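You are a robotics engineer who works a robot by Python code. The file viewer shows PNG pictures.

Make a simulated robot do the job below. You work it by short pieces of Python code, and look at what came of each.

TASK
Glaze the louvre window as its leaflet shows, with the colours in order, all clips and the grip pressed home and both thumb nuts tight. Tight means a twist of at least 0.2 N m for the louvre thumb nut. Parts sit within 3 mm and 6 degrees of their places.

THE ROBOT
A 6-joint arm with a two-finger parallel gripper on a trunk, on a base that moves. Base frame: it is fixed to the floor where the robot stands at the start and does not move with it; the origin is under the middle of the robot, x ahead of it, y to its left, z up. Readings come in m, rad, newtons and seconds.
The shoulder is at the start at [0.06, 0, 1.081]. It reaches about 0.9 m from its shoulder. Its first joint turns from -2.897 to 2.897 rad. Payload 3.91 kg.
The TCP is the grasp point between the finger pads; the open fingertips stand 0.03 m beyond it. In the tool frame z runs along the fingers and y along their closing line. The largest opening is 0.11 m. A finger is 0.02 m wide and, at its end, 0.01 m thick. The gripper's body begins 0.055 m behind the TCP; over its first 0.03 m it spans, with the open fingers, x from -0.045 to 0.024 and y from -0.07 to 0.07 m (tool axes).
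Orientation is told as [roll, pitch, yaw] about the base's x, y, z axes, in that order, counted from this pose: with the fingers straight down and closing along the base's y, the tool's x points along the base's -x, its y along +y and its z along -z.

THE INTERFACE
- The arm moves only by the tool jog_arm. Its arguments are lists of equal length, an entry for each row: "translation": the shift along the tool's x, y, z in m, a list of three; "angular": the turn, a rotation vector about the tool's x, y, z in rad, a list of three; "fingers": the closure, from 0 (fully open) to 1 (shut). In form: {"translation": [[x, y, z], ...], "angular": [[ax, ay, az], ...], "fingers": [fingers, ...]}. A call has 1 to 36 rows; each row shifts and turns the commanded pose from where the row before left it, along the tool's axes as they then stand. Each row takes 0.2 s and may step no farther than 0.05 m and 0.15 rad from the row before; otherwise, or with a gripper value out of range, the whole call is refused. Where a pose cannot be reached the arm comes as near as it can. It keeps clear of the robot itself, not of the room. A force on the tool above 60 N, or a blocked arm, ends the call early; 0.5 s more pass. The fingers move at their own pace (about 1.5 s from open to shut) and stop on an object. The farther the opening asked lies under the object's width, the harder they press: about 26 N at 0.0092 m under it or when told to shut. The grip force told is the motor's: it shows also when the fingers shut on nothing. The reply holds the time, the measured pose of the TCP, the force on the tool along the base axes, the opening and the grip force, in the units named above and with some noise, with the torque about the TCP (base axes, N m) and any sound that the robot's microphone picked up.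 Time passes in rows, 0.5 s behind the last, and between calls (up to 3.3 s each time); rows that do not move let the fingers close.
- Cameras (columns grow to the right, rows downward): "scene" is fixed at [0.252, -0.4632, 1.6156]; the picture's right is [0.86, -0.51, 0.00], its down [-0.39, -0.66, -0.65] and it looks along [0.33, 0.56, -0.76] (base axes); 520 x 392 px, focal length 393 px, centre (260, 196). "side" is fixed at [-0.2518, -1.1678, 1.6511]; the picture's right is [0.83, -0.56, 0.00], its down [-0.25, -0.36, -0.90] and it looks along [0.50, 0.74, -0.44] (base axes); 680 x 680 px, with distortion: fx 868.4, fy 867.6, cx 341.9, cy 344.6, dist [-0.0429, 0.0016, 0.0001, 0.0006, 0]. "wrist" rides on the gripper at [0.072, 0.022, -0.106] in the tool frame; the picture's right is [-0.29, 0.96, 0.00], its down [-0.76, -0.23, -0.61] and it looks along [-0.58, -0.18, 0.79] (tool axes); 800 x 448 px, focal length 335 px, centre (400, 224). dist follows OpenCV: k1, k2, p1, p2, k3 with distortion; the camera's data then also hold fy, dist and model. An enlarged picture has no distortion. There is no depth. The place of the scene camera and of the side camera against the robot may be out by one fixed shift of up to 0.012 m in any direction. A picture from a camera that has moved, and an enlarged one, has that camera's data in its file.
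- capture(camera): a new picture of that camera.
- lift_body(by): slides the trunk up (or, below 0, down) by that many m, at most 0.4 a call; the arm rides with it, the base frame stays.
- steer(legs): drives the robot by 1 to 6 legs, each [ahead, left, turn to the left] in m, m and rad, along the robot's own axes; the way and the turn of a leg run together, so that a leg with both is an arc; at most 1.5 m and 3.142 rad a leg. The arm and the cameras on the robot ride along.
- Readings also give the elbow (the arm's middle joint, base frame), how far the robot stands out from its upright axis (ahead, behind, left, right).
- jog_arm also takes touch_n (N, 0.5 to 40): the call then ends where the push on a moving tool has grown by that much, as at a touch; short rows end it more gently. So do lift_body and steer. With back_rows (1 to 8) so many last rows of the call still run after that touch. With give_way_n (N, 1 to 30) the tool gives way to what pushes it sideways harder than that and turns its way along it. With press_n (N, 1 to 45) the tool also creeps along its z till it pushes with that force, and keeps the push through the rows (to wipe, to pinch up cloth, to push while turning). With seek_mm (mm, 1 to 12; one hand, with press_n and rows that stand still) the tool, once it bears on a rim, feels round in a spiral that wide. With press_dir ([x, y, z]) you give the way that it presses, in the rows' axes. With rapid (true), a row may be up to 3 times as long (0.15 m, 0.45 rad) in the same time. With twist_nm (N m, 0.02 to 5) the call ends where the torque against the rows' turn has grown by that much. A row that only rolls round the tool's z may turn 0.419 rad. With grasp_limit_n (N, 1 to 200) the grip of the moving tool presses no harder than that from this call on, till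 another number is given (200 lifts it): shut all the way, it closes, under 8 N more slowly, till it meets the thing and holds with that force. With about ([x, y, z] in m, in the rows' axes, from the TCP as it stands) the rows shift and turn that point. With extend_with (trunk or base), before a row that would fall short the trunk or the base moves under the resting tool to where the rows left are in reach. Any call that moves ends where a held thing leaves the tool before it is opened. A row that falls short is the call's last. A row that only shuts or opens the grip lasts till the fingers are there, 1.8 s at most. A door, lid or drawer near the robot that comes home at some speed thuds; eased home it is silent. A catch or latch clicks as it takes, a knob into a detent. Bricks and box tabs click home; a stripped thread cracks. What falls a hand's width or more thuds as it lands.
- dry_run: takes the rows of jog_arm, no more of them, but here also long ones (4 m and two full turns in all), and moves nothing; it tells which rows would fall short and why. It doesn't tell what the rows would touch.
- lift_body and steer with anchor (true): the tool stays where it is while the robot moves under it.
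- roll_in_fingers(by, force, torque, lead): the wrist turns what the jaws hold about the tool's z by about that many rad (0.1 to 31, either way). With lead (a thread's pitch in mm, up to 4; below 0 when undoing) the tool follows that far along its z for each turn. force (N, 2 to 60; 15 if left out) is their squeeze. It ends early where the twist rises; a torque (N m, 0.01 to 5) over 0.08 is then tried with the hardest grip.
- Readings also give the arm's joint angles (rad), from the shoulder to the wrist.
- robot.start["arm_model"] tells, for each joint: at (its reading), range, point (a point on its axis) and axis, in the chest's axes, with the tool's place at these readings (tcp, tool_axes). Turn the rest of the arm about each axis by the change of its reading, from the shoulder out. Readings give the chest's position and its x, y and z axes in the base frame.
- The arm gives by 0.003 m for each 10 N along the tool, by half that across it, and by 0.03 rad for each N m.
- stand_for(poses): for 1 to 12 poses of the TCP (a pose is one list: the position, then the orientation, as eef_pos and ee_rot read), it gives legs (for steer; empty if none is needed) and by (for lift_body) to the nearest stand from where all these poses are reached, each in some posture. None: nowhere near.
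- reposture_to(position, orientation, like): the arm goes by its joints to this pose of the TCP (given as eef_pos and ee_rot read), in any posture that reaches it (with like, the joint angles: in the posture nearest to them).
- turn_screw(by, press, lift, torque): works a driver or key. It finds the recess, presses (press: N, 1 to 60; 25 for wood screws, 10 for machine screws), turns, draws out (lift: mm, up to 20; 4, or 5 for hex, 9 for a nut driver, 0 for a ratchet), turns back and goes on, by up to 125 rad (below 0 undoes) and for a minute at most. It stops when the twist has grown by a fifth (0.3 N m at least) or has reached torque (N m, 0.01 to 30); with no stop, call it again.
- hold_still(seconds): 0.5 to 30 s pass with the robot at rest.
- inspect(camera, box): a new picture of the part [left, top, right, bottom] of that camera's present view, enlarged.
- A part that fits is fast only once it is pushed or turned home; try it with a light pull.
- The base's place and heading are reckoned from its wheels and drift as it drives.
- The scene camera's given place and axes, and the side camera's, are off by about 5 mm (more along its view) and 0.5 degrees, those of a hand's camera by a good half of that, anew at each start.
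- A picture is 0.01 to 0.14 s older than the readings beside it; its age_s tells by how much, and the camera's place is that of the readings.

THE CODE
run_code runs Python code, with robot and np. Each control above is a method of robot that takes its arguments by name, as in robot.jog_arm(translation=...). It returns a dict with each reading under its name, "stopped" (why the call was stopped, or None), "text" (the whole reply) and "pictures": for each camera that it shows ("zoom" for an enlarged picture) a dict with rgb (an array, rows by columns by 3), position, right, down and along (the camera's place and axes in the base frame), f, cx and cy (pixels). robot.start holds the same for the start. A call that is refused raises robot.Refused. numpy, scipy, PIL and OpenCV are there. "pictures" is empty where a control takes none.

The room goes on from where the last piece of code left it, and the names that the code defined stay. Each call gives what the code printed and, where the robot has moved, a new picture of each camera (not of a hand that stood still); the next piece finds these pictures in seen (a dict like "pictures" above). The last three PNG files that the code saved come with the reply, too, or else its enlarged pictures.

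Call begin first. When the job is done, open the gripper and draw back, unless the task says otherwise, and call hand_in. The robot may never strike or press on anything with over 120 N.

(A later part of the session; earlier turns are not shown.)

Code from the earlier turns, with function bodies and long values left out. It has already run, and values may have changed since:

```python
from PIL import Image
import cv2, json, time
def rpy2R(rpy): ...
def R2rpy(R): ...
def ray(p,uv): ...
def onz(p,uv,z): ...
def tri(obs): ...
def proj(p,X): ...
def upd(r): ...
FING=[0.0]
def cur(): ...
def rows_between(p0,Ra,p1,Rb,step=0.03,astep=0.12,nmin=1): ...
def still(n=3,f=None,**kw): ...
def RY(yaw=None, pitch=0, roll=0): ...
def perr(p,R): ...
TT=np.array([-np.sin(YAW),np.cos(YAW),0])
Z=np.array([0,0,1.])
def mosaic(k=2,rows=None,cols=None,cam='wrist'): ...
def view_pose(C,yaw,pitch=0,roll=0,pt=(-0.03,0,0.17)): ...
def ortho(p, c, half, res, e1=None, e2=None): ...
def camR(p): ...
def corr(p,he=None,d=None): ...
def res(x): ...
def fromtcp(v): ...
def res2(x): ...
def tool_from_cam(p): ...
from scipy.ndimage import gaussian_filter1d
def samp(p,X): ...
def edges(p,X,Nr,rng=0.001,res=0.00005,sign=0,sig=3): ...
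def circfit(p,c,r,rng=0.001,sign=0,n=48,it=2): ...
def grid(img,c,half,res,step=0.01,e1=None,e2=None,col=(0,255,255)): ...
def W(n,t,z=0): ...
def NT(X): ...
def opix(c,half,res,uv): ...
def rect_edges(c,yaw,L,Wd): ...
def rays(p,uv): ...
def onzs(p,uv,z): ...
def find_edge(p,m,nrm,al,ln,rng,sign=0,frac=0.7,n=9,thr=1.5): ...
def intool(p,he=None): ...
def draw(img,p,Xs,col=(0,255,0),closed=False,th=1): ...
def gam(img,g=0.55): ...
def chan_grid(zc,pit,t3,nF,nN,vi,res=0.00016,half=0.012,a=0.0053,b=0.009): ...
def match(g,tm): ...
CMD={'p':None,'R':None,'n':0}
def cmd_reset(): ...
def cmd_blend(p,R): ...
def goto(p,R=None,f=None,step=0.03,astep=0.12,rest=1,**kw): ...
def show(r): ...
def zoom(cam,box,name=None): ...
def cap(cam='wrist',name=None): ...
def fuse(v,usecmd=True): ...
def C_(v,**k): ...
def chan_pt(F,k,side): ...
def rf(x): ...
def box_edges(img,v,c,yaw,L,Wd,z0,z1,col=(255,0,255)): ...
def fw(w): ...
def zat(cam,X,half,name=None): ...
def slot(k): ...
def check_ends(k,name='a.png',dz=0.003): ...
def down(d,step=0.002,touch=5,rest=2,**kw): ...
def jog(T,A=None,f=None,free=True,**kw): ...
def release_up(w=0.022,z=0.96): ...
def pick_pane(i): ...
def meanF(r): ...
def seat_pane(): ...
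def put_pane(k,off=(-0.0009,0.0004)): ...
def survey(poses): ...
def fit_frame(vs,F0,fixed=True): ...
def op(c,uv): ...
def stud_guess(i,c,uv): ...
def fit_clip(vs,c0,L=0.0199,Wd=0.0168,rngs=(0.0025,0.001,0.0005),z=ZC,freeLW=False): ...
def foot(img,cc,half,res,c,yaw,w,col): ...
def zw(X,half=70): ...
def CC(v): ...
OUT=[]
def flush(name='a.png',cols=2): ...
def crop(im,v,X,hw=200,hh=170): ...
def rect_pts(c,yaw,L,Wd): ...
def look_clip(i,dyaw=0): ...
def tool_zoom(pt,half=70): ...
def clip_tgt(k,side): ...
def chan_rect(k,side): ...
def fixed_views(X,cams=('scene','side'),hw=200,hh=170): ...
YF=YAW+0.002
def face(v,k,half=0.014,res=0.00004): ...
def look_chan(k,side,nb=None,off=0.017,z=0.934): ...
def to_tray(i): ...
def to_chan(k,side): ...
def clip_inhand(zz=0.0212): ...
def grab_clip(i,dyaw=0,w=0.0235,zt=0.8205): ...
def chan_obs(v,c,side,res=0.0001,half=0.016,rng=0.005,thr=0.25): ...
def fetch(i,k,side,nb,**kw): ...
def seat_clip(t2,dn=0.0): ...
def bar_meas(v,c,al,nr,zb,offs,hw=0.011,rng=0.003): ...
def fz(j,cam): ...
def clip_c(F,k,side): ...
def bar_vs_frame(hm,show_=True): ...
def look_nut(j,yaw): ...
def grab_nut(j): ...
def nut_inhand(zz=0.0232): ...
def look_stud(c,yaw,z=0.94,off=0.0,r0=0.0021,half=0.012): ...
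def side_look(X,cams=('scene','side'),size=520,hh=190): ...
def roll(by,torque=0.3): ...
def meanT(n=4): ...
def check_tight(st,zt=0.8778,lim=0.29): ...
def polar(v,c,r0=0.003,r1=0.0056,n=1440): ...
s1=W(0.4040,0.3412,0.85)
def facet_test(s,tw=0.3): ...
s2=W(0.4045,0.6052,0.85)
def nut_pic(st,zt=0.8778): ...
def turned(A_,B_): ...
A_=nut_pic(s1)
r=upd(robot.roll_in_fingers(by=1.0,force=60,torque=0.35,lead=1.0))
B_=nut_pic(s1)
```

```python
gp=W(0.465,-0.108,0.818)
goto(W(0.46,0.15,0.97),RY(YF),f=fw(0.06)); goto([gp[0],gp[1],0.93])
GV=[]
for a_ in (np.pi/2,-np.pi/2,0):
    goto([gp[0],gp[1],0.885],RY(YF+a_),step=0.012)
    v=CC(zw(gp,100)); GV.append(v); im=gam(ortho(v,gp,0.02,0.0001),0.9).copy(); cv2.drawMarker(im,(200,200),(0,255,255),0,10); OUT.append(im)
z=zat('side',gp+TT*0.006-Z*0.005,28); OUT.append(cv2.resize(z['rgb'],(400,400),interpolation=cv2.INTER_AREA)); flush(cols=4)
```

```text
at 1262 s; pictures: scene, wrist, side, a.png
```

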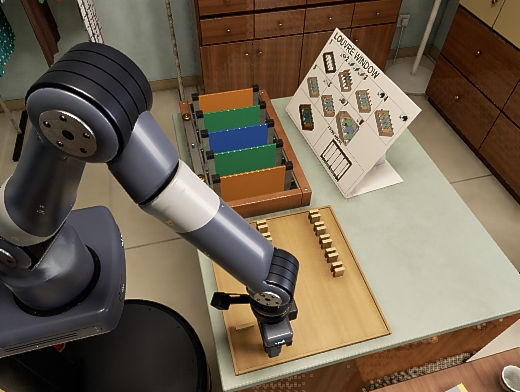

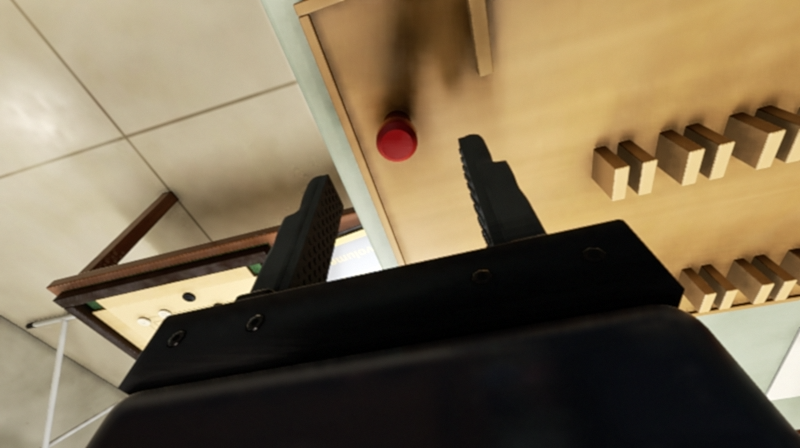

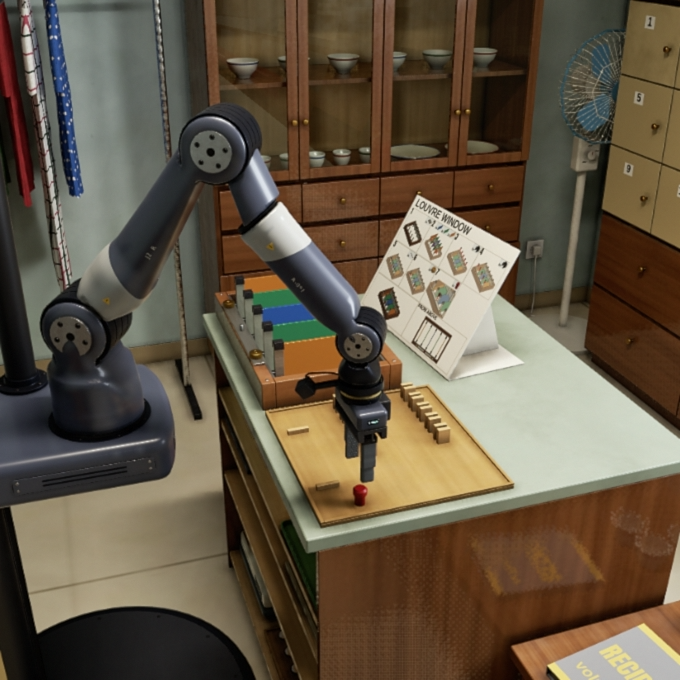

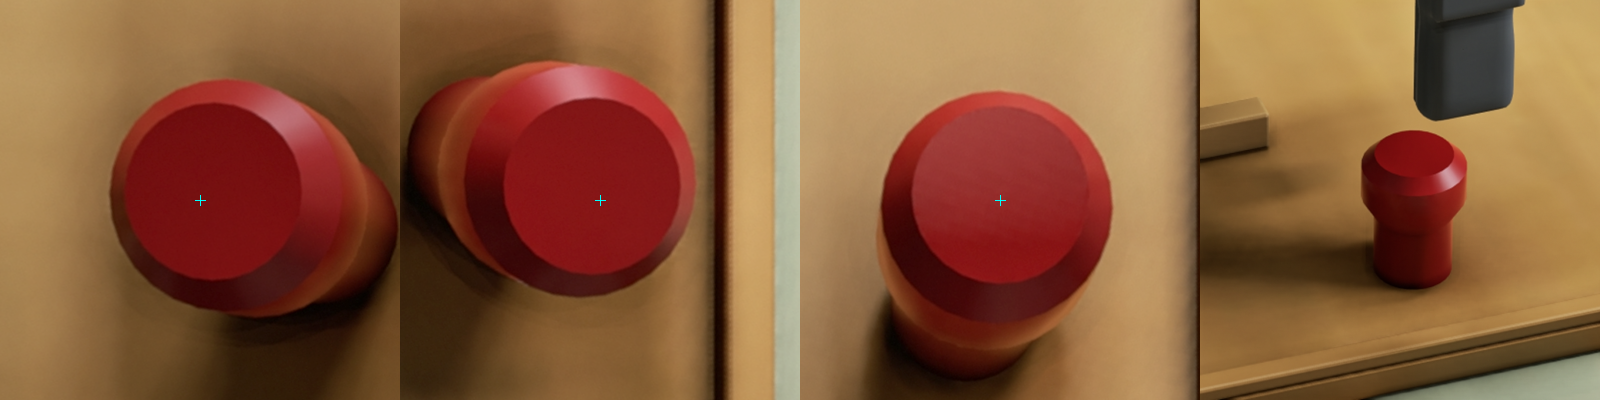

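```python
ob=[]
for v,(u_,v_) in zip(GV,((213,191),(192,185),(200,194))):
    c=opix(gp,0.02,0.0001,(u_,v_)); f=circfit(v,c,0.0088,rng=0.0005); ob.append((v,proj(v,f[0] if f else c)))
X_,e=tri(ob); print(NT(X_)*1000,e); gp=X_
r=goto([gp[0],gp[1],0.865],RY(YF),f=fw(0.035),step=0.008); r=still(2)
r=down(0.865-0.834,0.002,4); show(r); assert not r['stopped']
r=still(1,f=1.0,free=False); r=still(3,free=False); show(r); assert 0.02<r['grip_width']<0.026
r=goto([gp[0],gp[1],0.86],step=0.008); r=goto([gp[0],gp[1],0.98],step=0.025); show(r)
zz=0.834-gp[2]; z,q=tool_zoom([0,0,zz+0.005],80); c0=np.array([0,0,zz]); f=circfit(q,c0,0.009,rng=0.0012,it=3); print('top in hand',f)
im=gam(ortho(q,c0,0.02,0.0001,e1=np.array([0,-1.,0]),e2=np.array([1.,0,0])),0.7).copy(); cv2.drawMarker(im,(200,200),(0,255,255),0,12)
if f: cv2.circle(im,(int(200-f[0][1]/0.0001),int(200+f[0][0]/0.0001)),int(f[1]/0.0001),(0,255,0),1)
OUT.append(im)
pin=W(0.4042,0.4733,0.857); goto(W(0.41,0.2,0.98)); goto([pin[0],pin[1],0.98])
ob=[look_stud(pin,YF+a,z=0.965,r0=0.0026) for a in (np.pi,np.pi/2,0)]
flush(cols=4)
```

```text
[ 466.2287 -108.2898  815.8221] [0.12, 0.19, 0.22]
ntz [ 466.  -108.1  834.8] cmd [ 466.2 -108.1  834.1] rpy [0.001 0.001 0.007] F [0.1 0.2 0.7] T [ 0.01 -0.02  0.03] w 0.035 gf 0.0 stop None 
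ntz [ 465.6 -108.   835.3] cmd [ 466.2 -108.1  834.1] rpy [0.001 0.003 0.007] F [ 0.3  0.5 -0.1] T [-0.   -0.02 -0.05] w 0.0225 gf 25.8 stop None 
ntz [ 465.4 -105.9  980.4] cmd [ 466.2 -108.1  980. ] rpy [0.001 0.003 0.007] F [ 0.3 -0.  -1.5] T [ 0.01 -0.01  0.07] w 0.0225 gf 26.2 stop None 
top in hand (array([0.0002, 0.0008, 0.0182]), np.float64(0.00946085599613734), np.float64(0.1134542605071448))
stud [-0.82 -0.72  0.  ] 2.47 0.039
stud [-1.01 -1.41  0.  ] 2.73 0.058
stud [-0.76 -1.01  0.  ] 2.43 0.034
at 1290 s; pictures: scene, wrist, side, a.png
```

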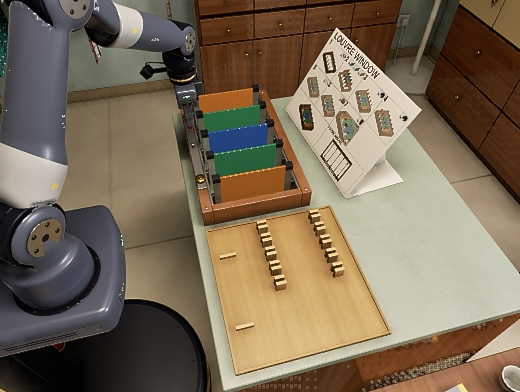

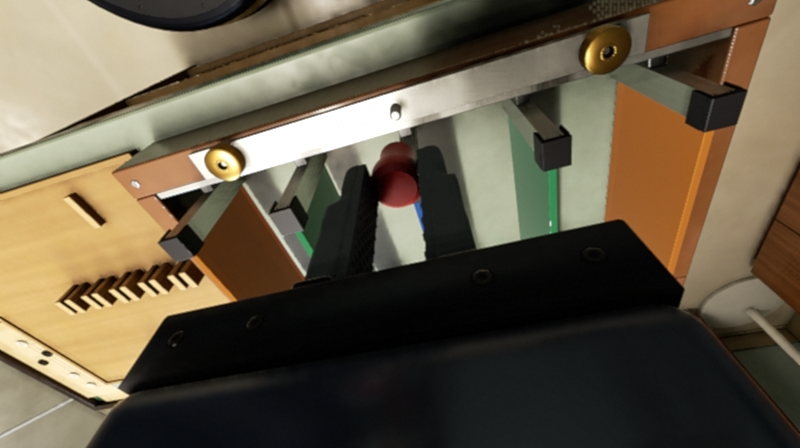

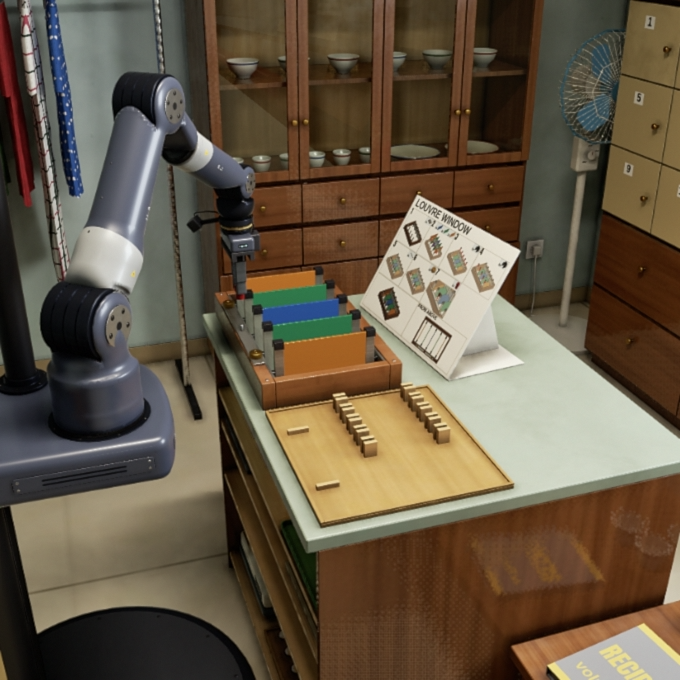

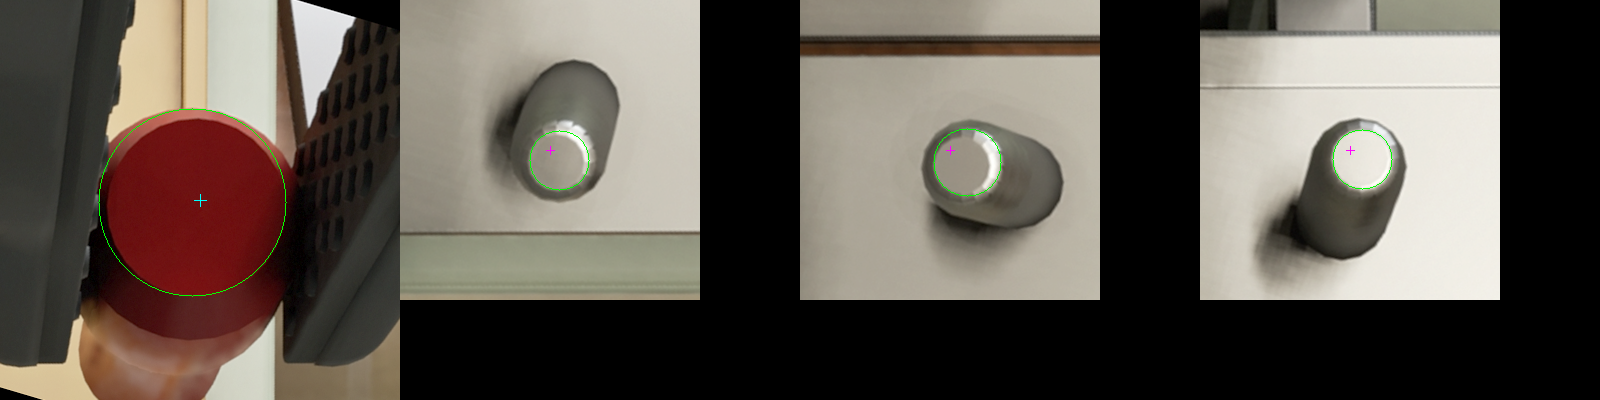

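```python
pin=W(0.4034,0.4723,0.857); p=pin-CMD['R']@np.array([0.0005,0.0003,0])
goto([p[0],p[1],0.93],step=0.01); r=goto([p[0],p[1],0.911],step=0.005); show(r)
side_look(pin,cams=('side',))
r=down(0.027,0.0008,5); show(r); r=still(4,free=False); print(meanF(r))
side_look(pin); flush(cols=3)
```

```text
ntz [404.6 472.9 912. ] cmd [403.9 472.  911.1] rpy [ 0.001 -0.002  0.003] F [ 0.7  0.1 -0.1] T [ 0.02 -0.02  0.02] w 0.0225 gf 26.2 stop None 
ntz [404.6 472.9 894. ] cmd [403.9 472.  894. ] rpy [-0.001 -0.002  0.003] F [-0.6  1.3 -1.6] T [-0.05  0.05  0.01] w 0.0225 gf 25.8 stop touch ['heard: snap']
[-0.4843  1.0167 -0.81  ]
at 1300 s; pictures: scene, wrist, side, a.png
```

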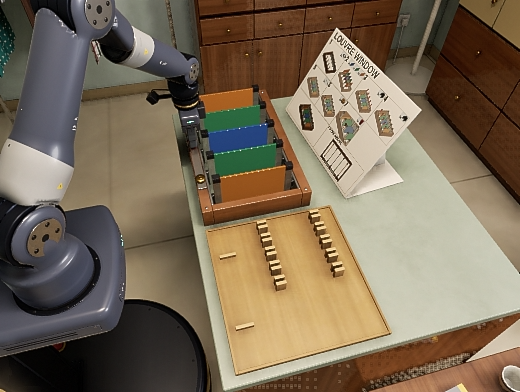

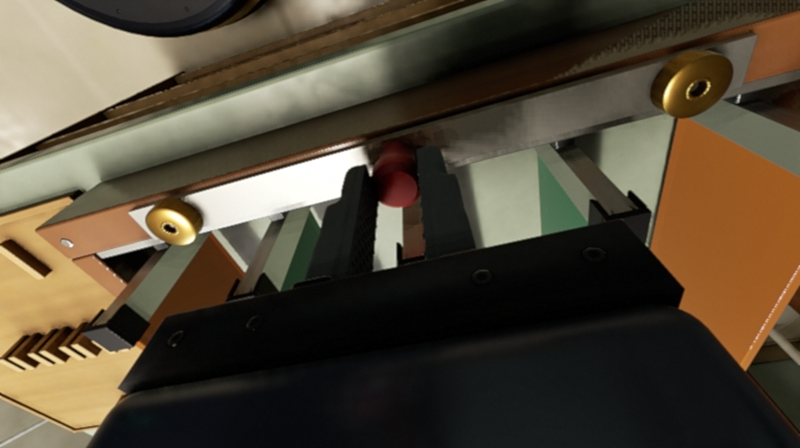

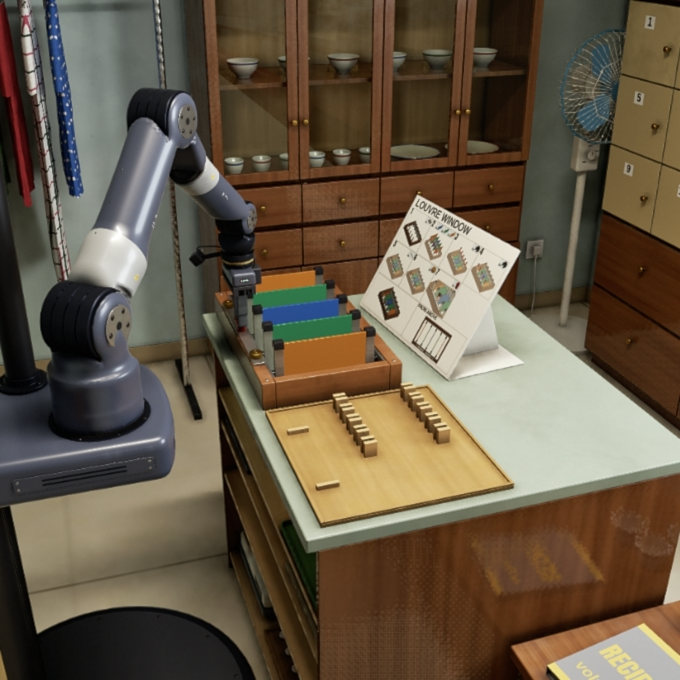

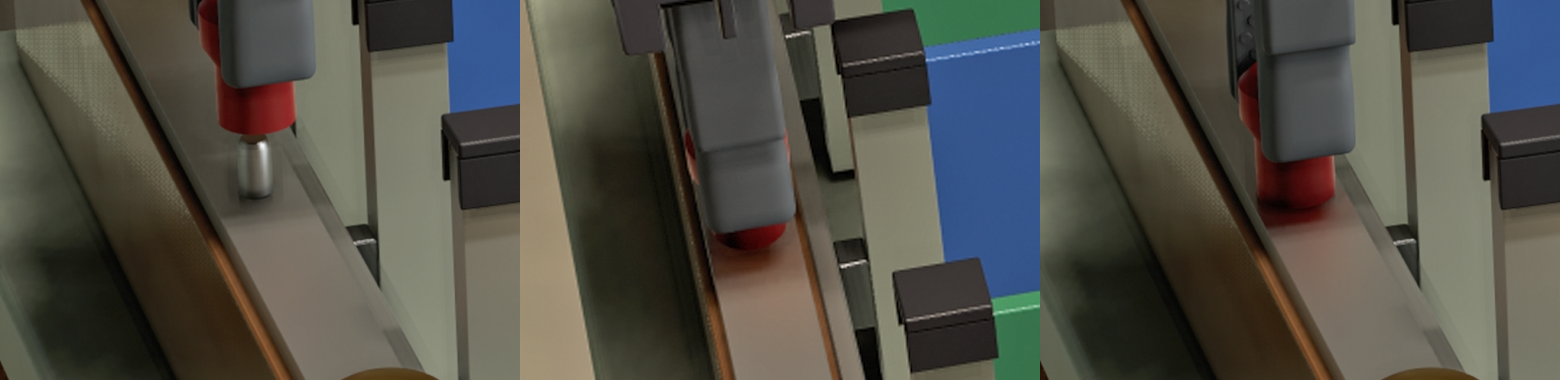

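```python
for j in range(6):
    r=jog([[0,0,0.0015]]+[[0,0,0]]*3,free=False); F=meanF(r); show(r)
    if F[2]>12: break
zs=r['eef_pos'][2]
r=goto([*CMD['p'][:2],zs+0.0005],free=False,step=0.003,rest=3)
for j in range(4):
    r=jog([[0,0,-0.001]]+[[0,0,0]]*3,free=False); F=meanF(r)
    if F[2]<-3: break
print('pulled',F.round(1),'rose',round((r['eef_pos'][2]-zs)*1000,1))
r=goto([*CMD['p'][:2],zs],free=False,rest=1)
r=still(1,f=fw(0.036),free=False); r=still(1,free=False)
r=goto([*CMD['p'][:2],0.98],step=0.012)
goto(W(0.44,0.47,1.06),f=0.0)
hm=mosaic(2); v=CC(hm)
goto(W(0.58,0.47,1.06)); hm2=mosaic(2); v2=CC(hm2)
A=gam(ortho(v2,W(0.62,0.473,0.8935),(0.22,0.035),0.00029),0.7).copy(); B=gam(ortho(v,W(0.425,0.473,0.8935),(0.22,0.045),0.00029),0.7).copy()
Image.fromarray(np.vstack([A,B])).save('b.png')
goto(W(0.40,0.30,1.10)); goto(W(0.33,0.05,1.10))
z=zoom('side',[205,245,415,425]); Image.fromarray(gam(z['rgb'],0.8)).save('a.png')
```

```text
ntz [404.6 472.9 894. ] cmd [403.9 472.1 892.5] rpy [-0.001 -0.002  0.003] F [-1.3  1.1  3.8] T [-0.04  0.07  0.01] w 0.0225 gf 26.8 stop None 
ntz [404.6 472.9 894. ] cmd [403.9 472.1 891. ] rpy [-0.001 -0.002  0.003] F [-0.8  0.5  6.5] T [-0.09  0.04 -0.04] w 0.0225 gf 26.3 stop None 
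ntz [404.5 472.8 894. ] cmd [403.9 472.1 889.5] rpy [-0.001 -0.002  0.003] F [-0.4  2.   8.8] T [-0.07  0.09 -0.01] w 0.0225 gf 25.6 stop None 
ntz [404.5 472.8 894. ] cmd [403.9 472.1 888. ] rpy [ 0.001 -0.004  0.003] F [-1.2  0.8 14.5] T [-0.08  0.08  0.04] w 0.0225 gf 25.7 stop None 
pulled [ 1.9  3.5 -6. ] rose 0.0
at 1318 s; pictures: scene, wrist, side, b.png, a.png
```

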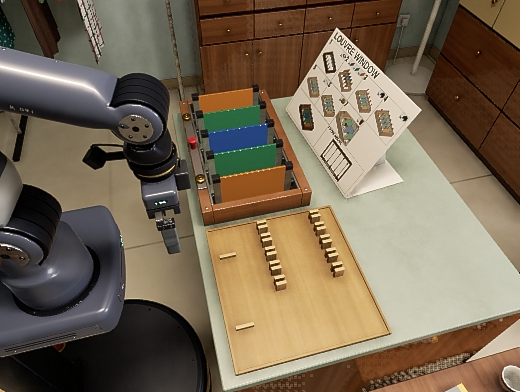

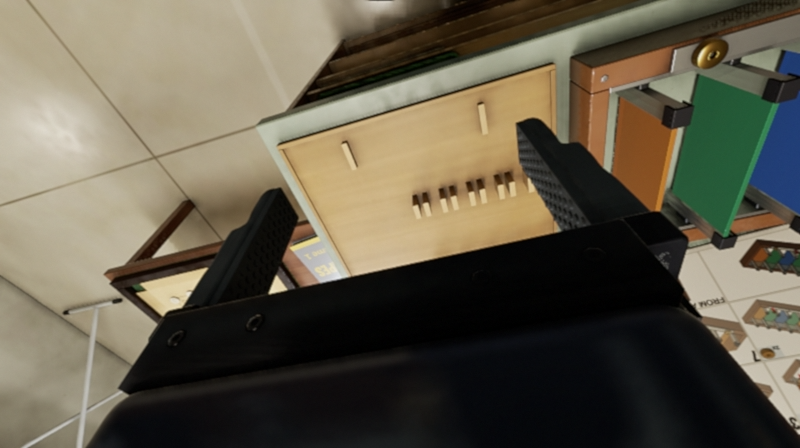

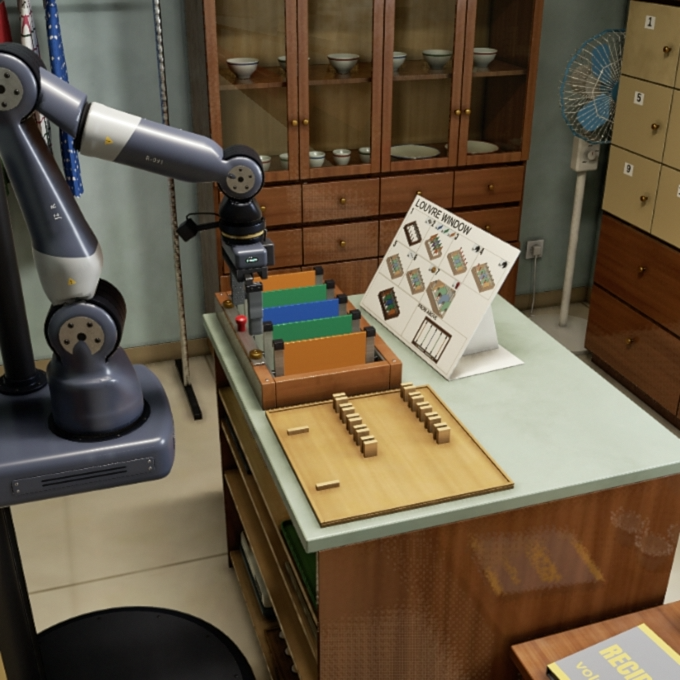

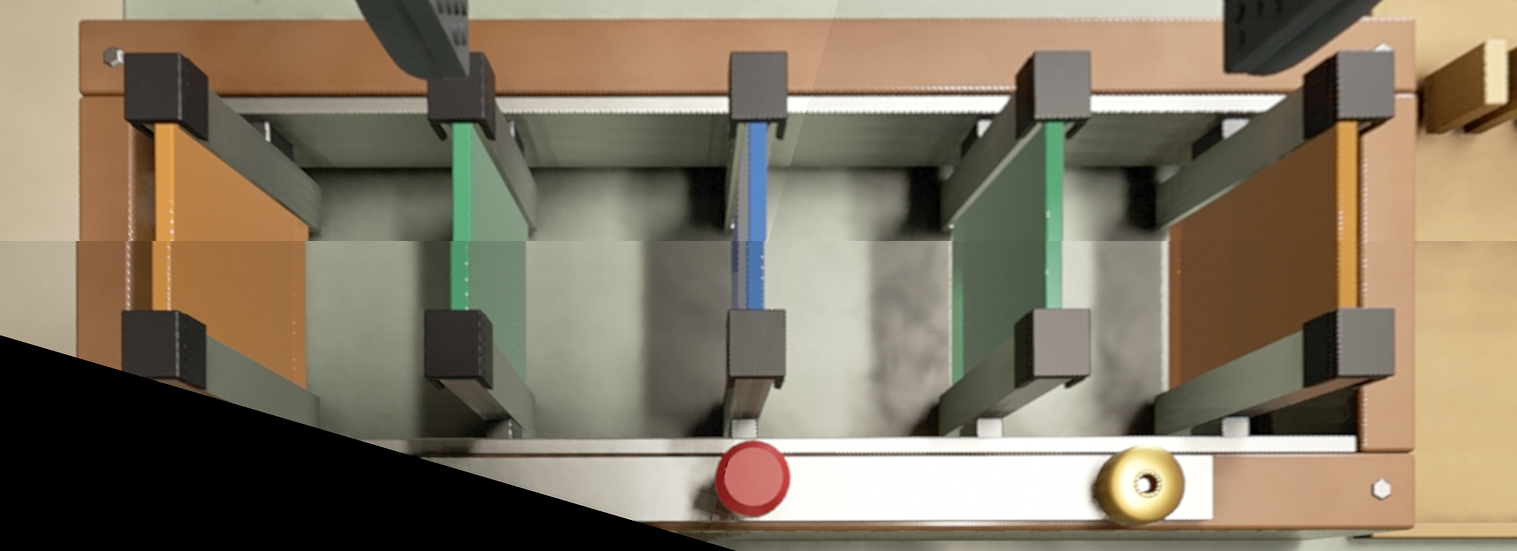

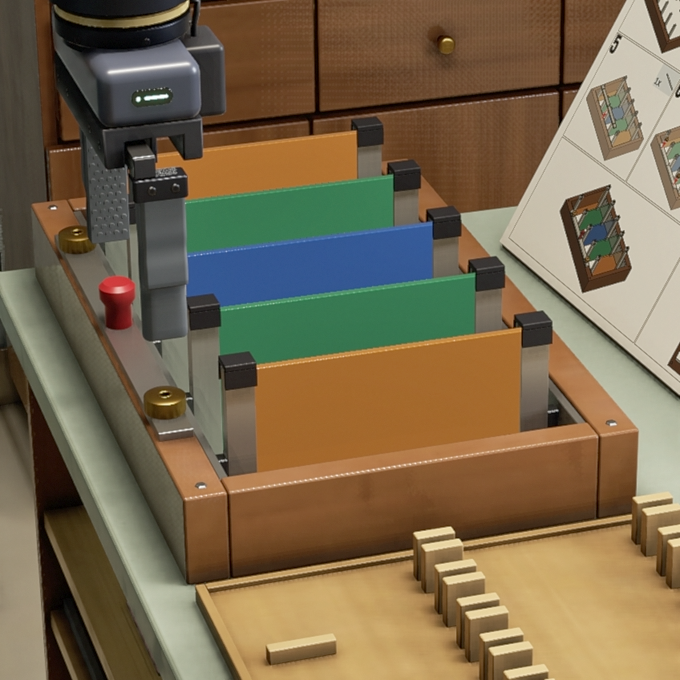

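```python
r=upd(robot.hold_still(seconds=2)); show(r)
z=zoom('scene',[165,75,335,235]); Image.fromarray(gam(z['rgb'],0.8)).resize((1040,784),Image.LANCZOS).save('a.png')
```

```text
ntz [ 328.    48.3 1099.6] cmd [ 329.8   49.8 1100. ] rpy [ 0.001 -0.002  0.003] F [-0.   0.8 -0.1] T [-0.03 -0.01  0.01] w 0.1102 gf 0.1 stop None
at 1320 s; pictures: scene, wrist, side, a.png
```

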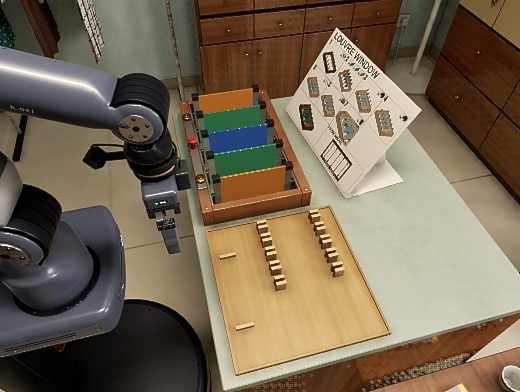

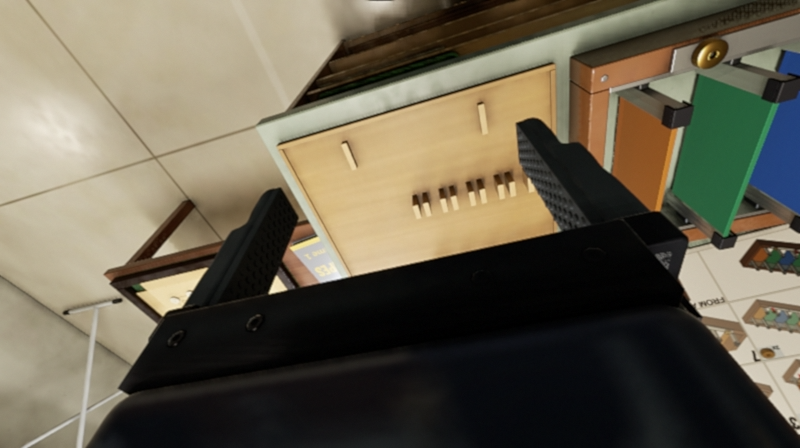

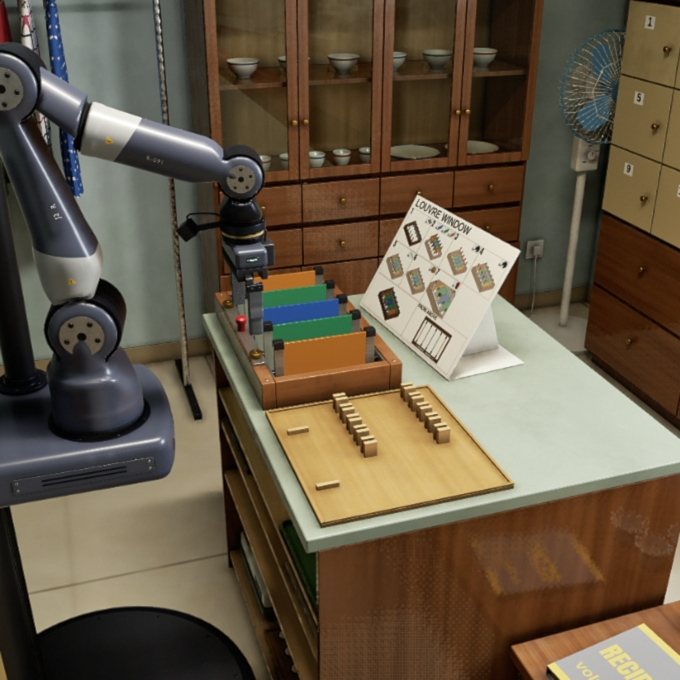

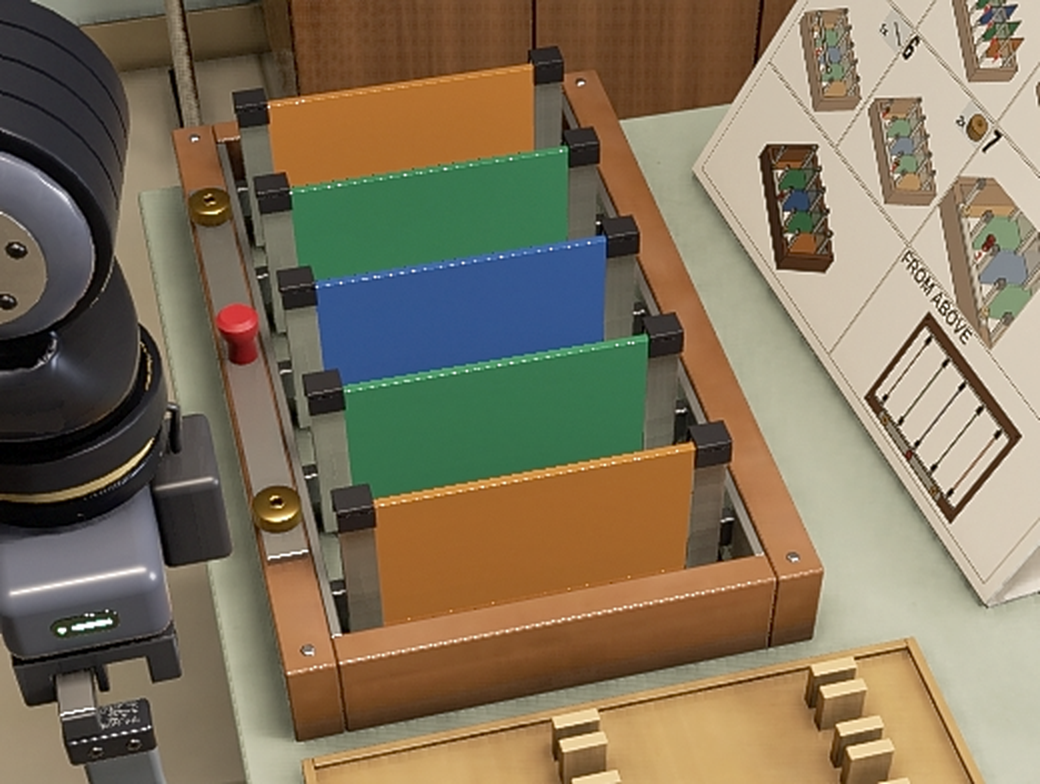

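Request:
hand_in()

```text
Handed in.
```

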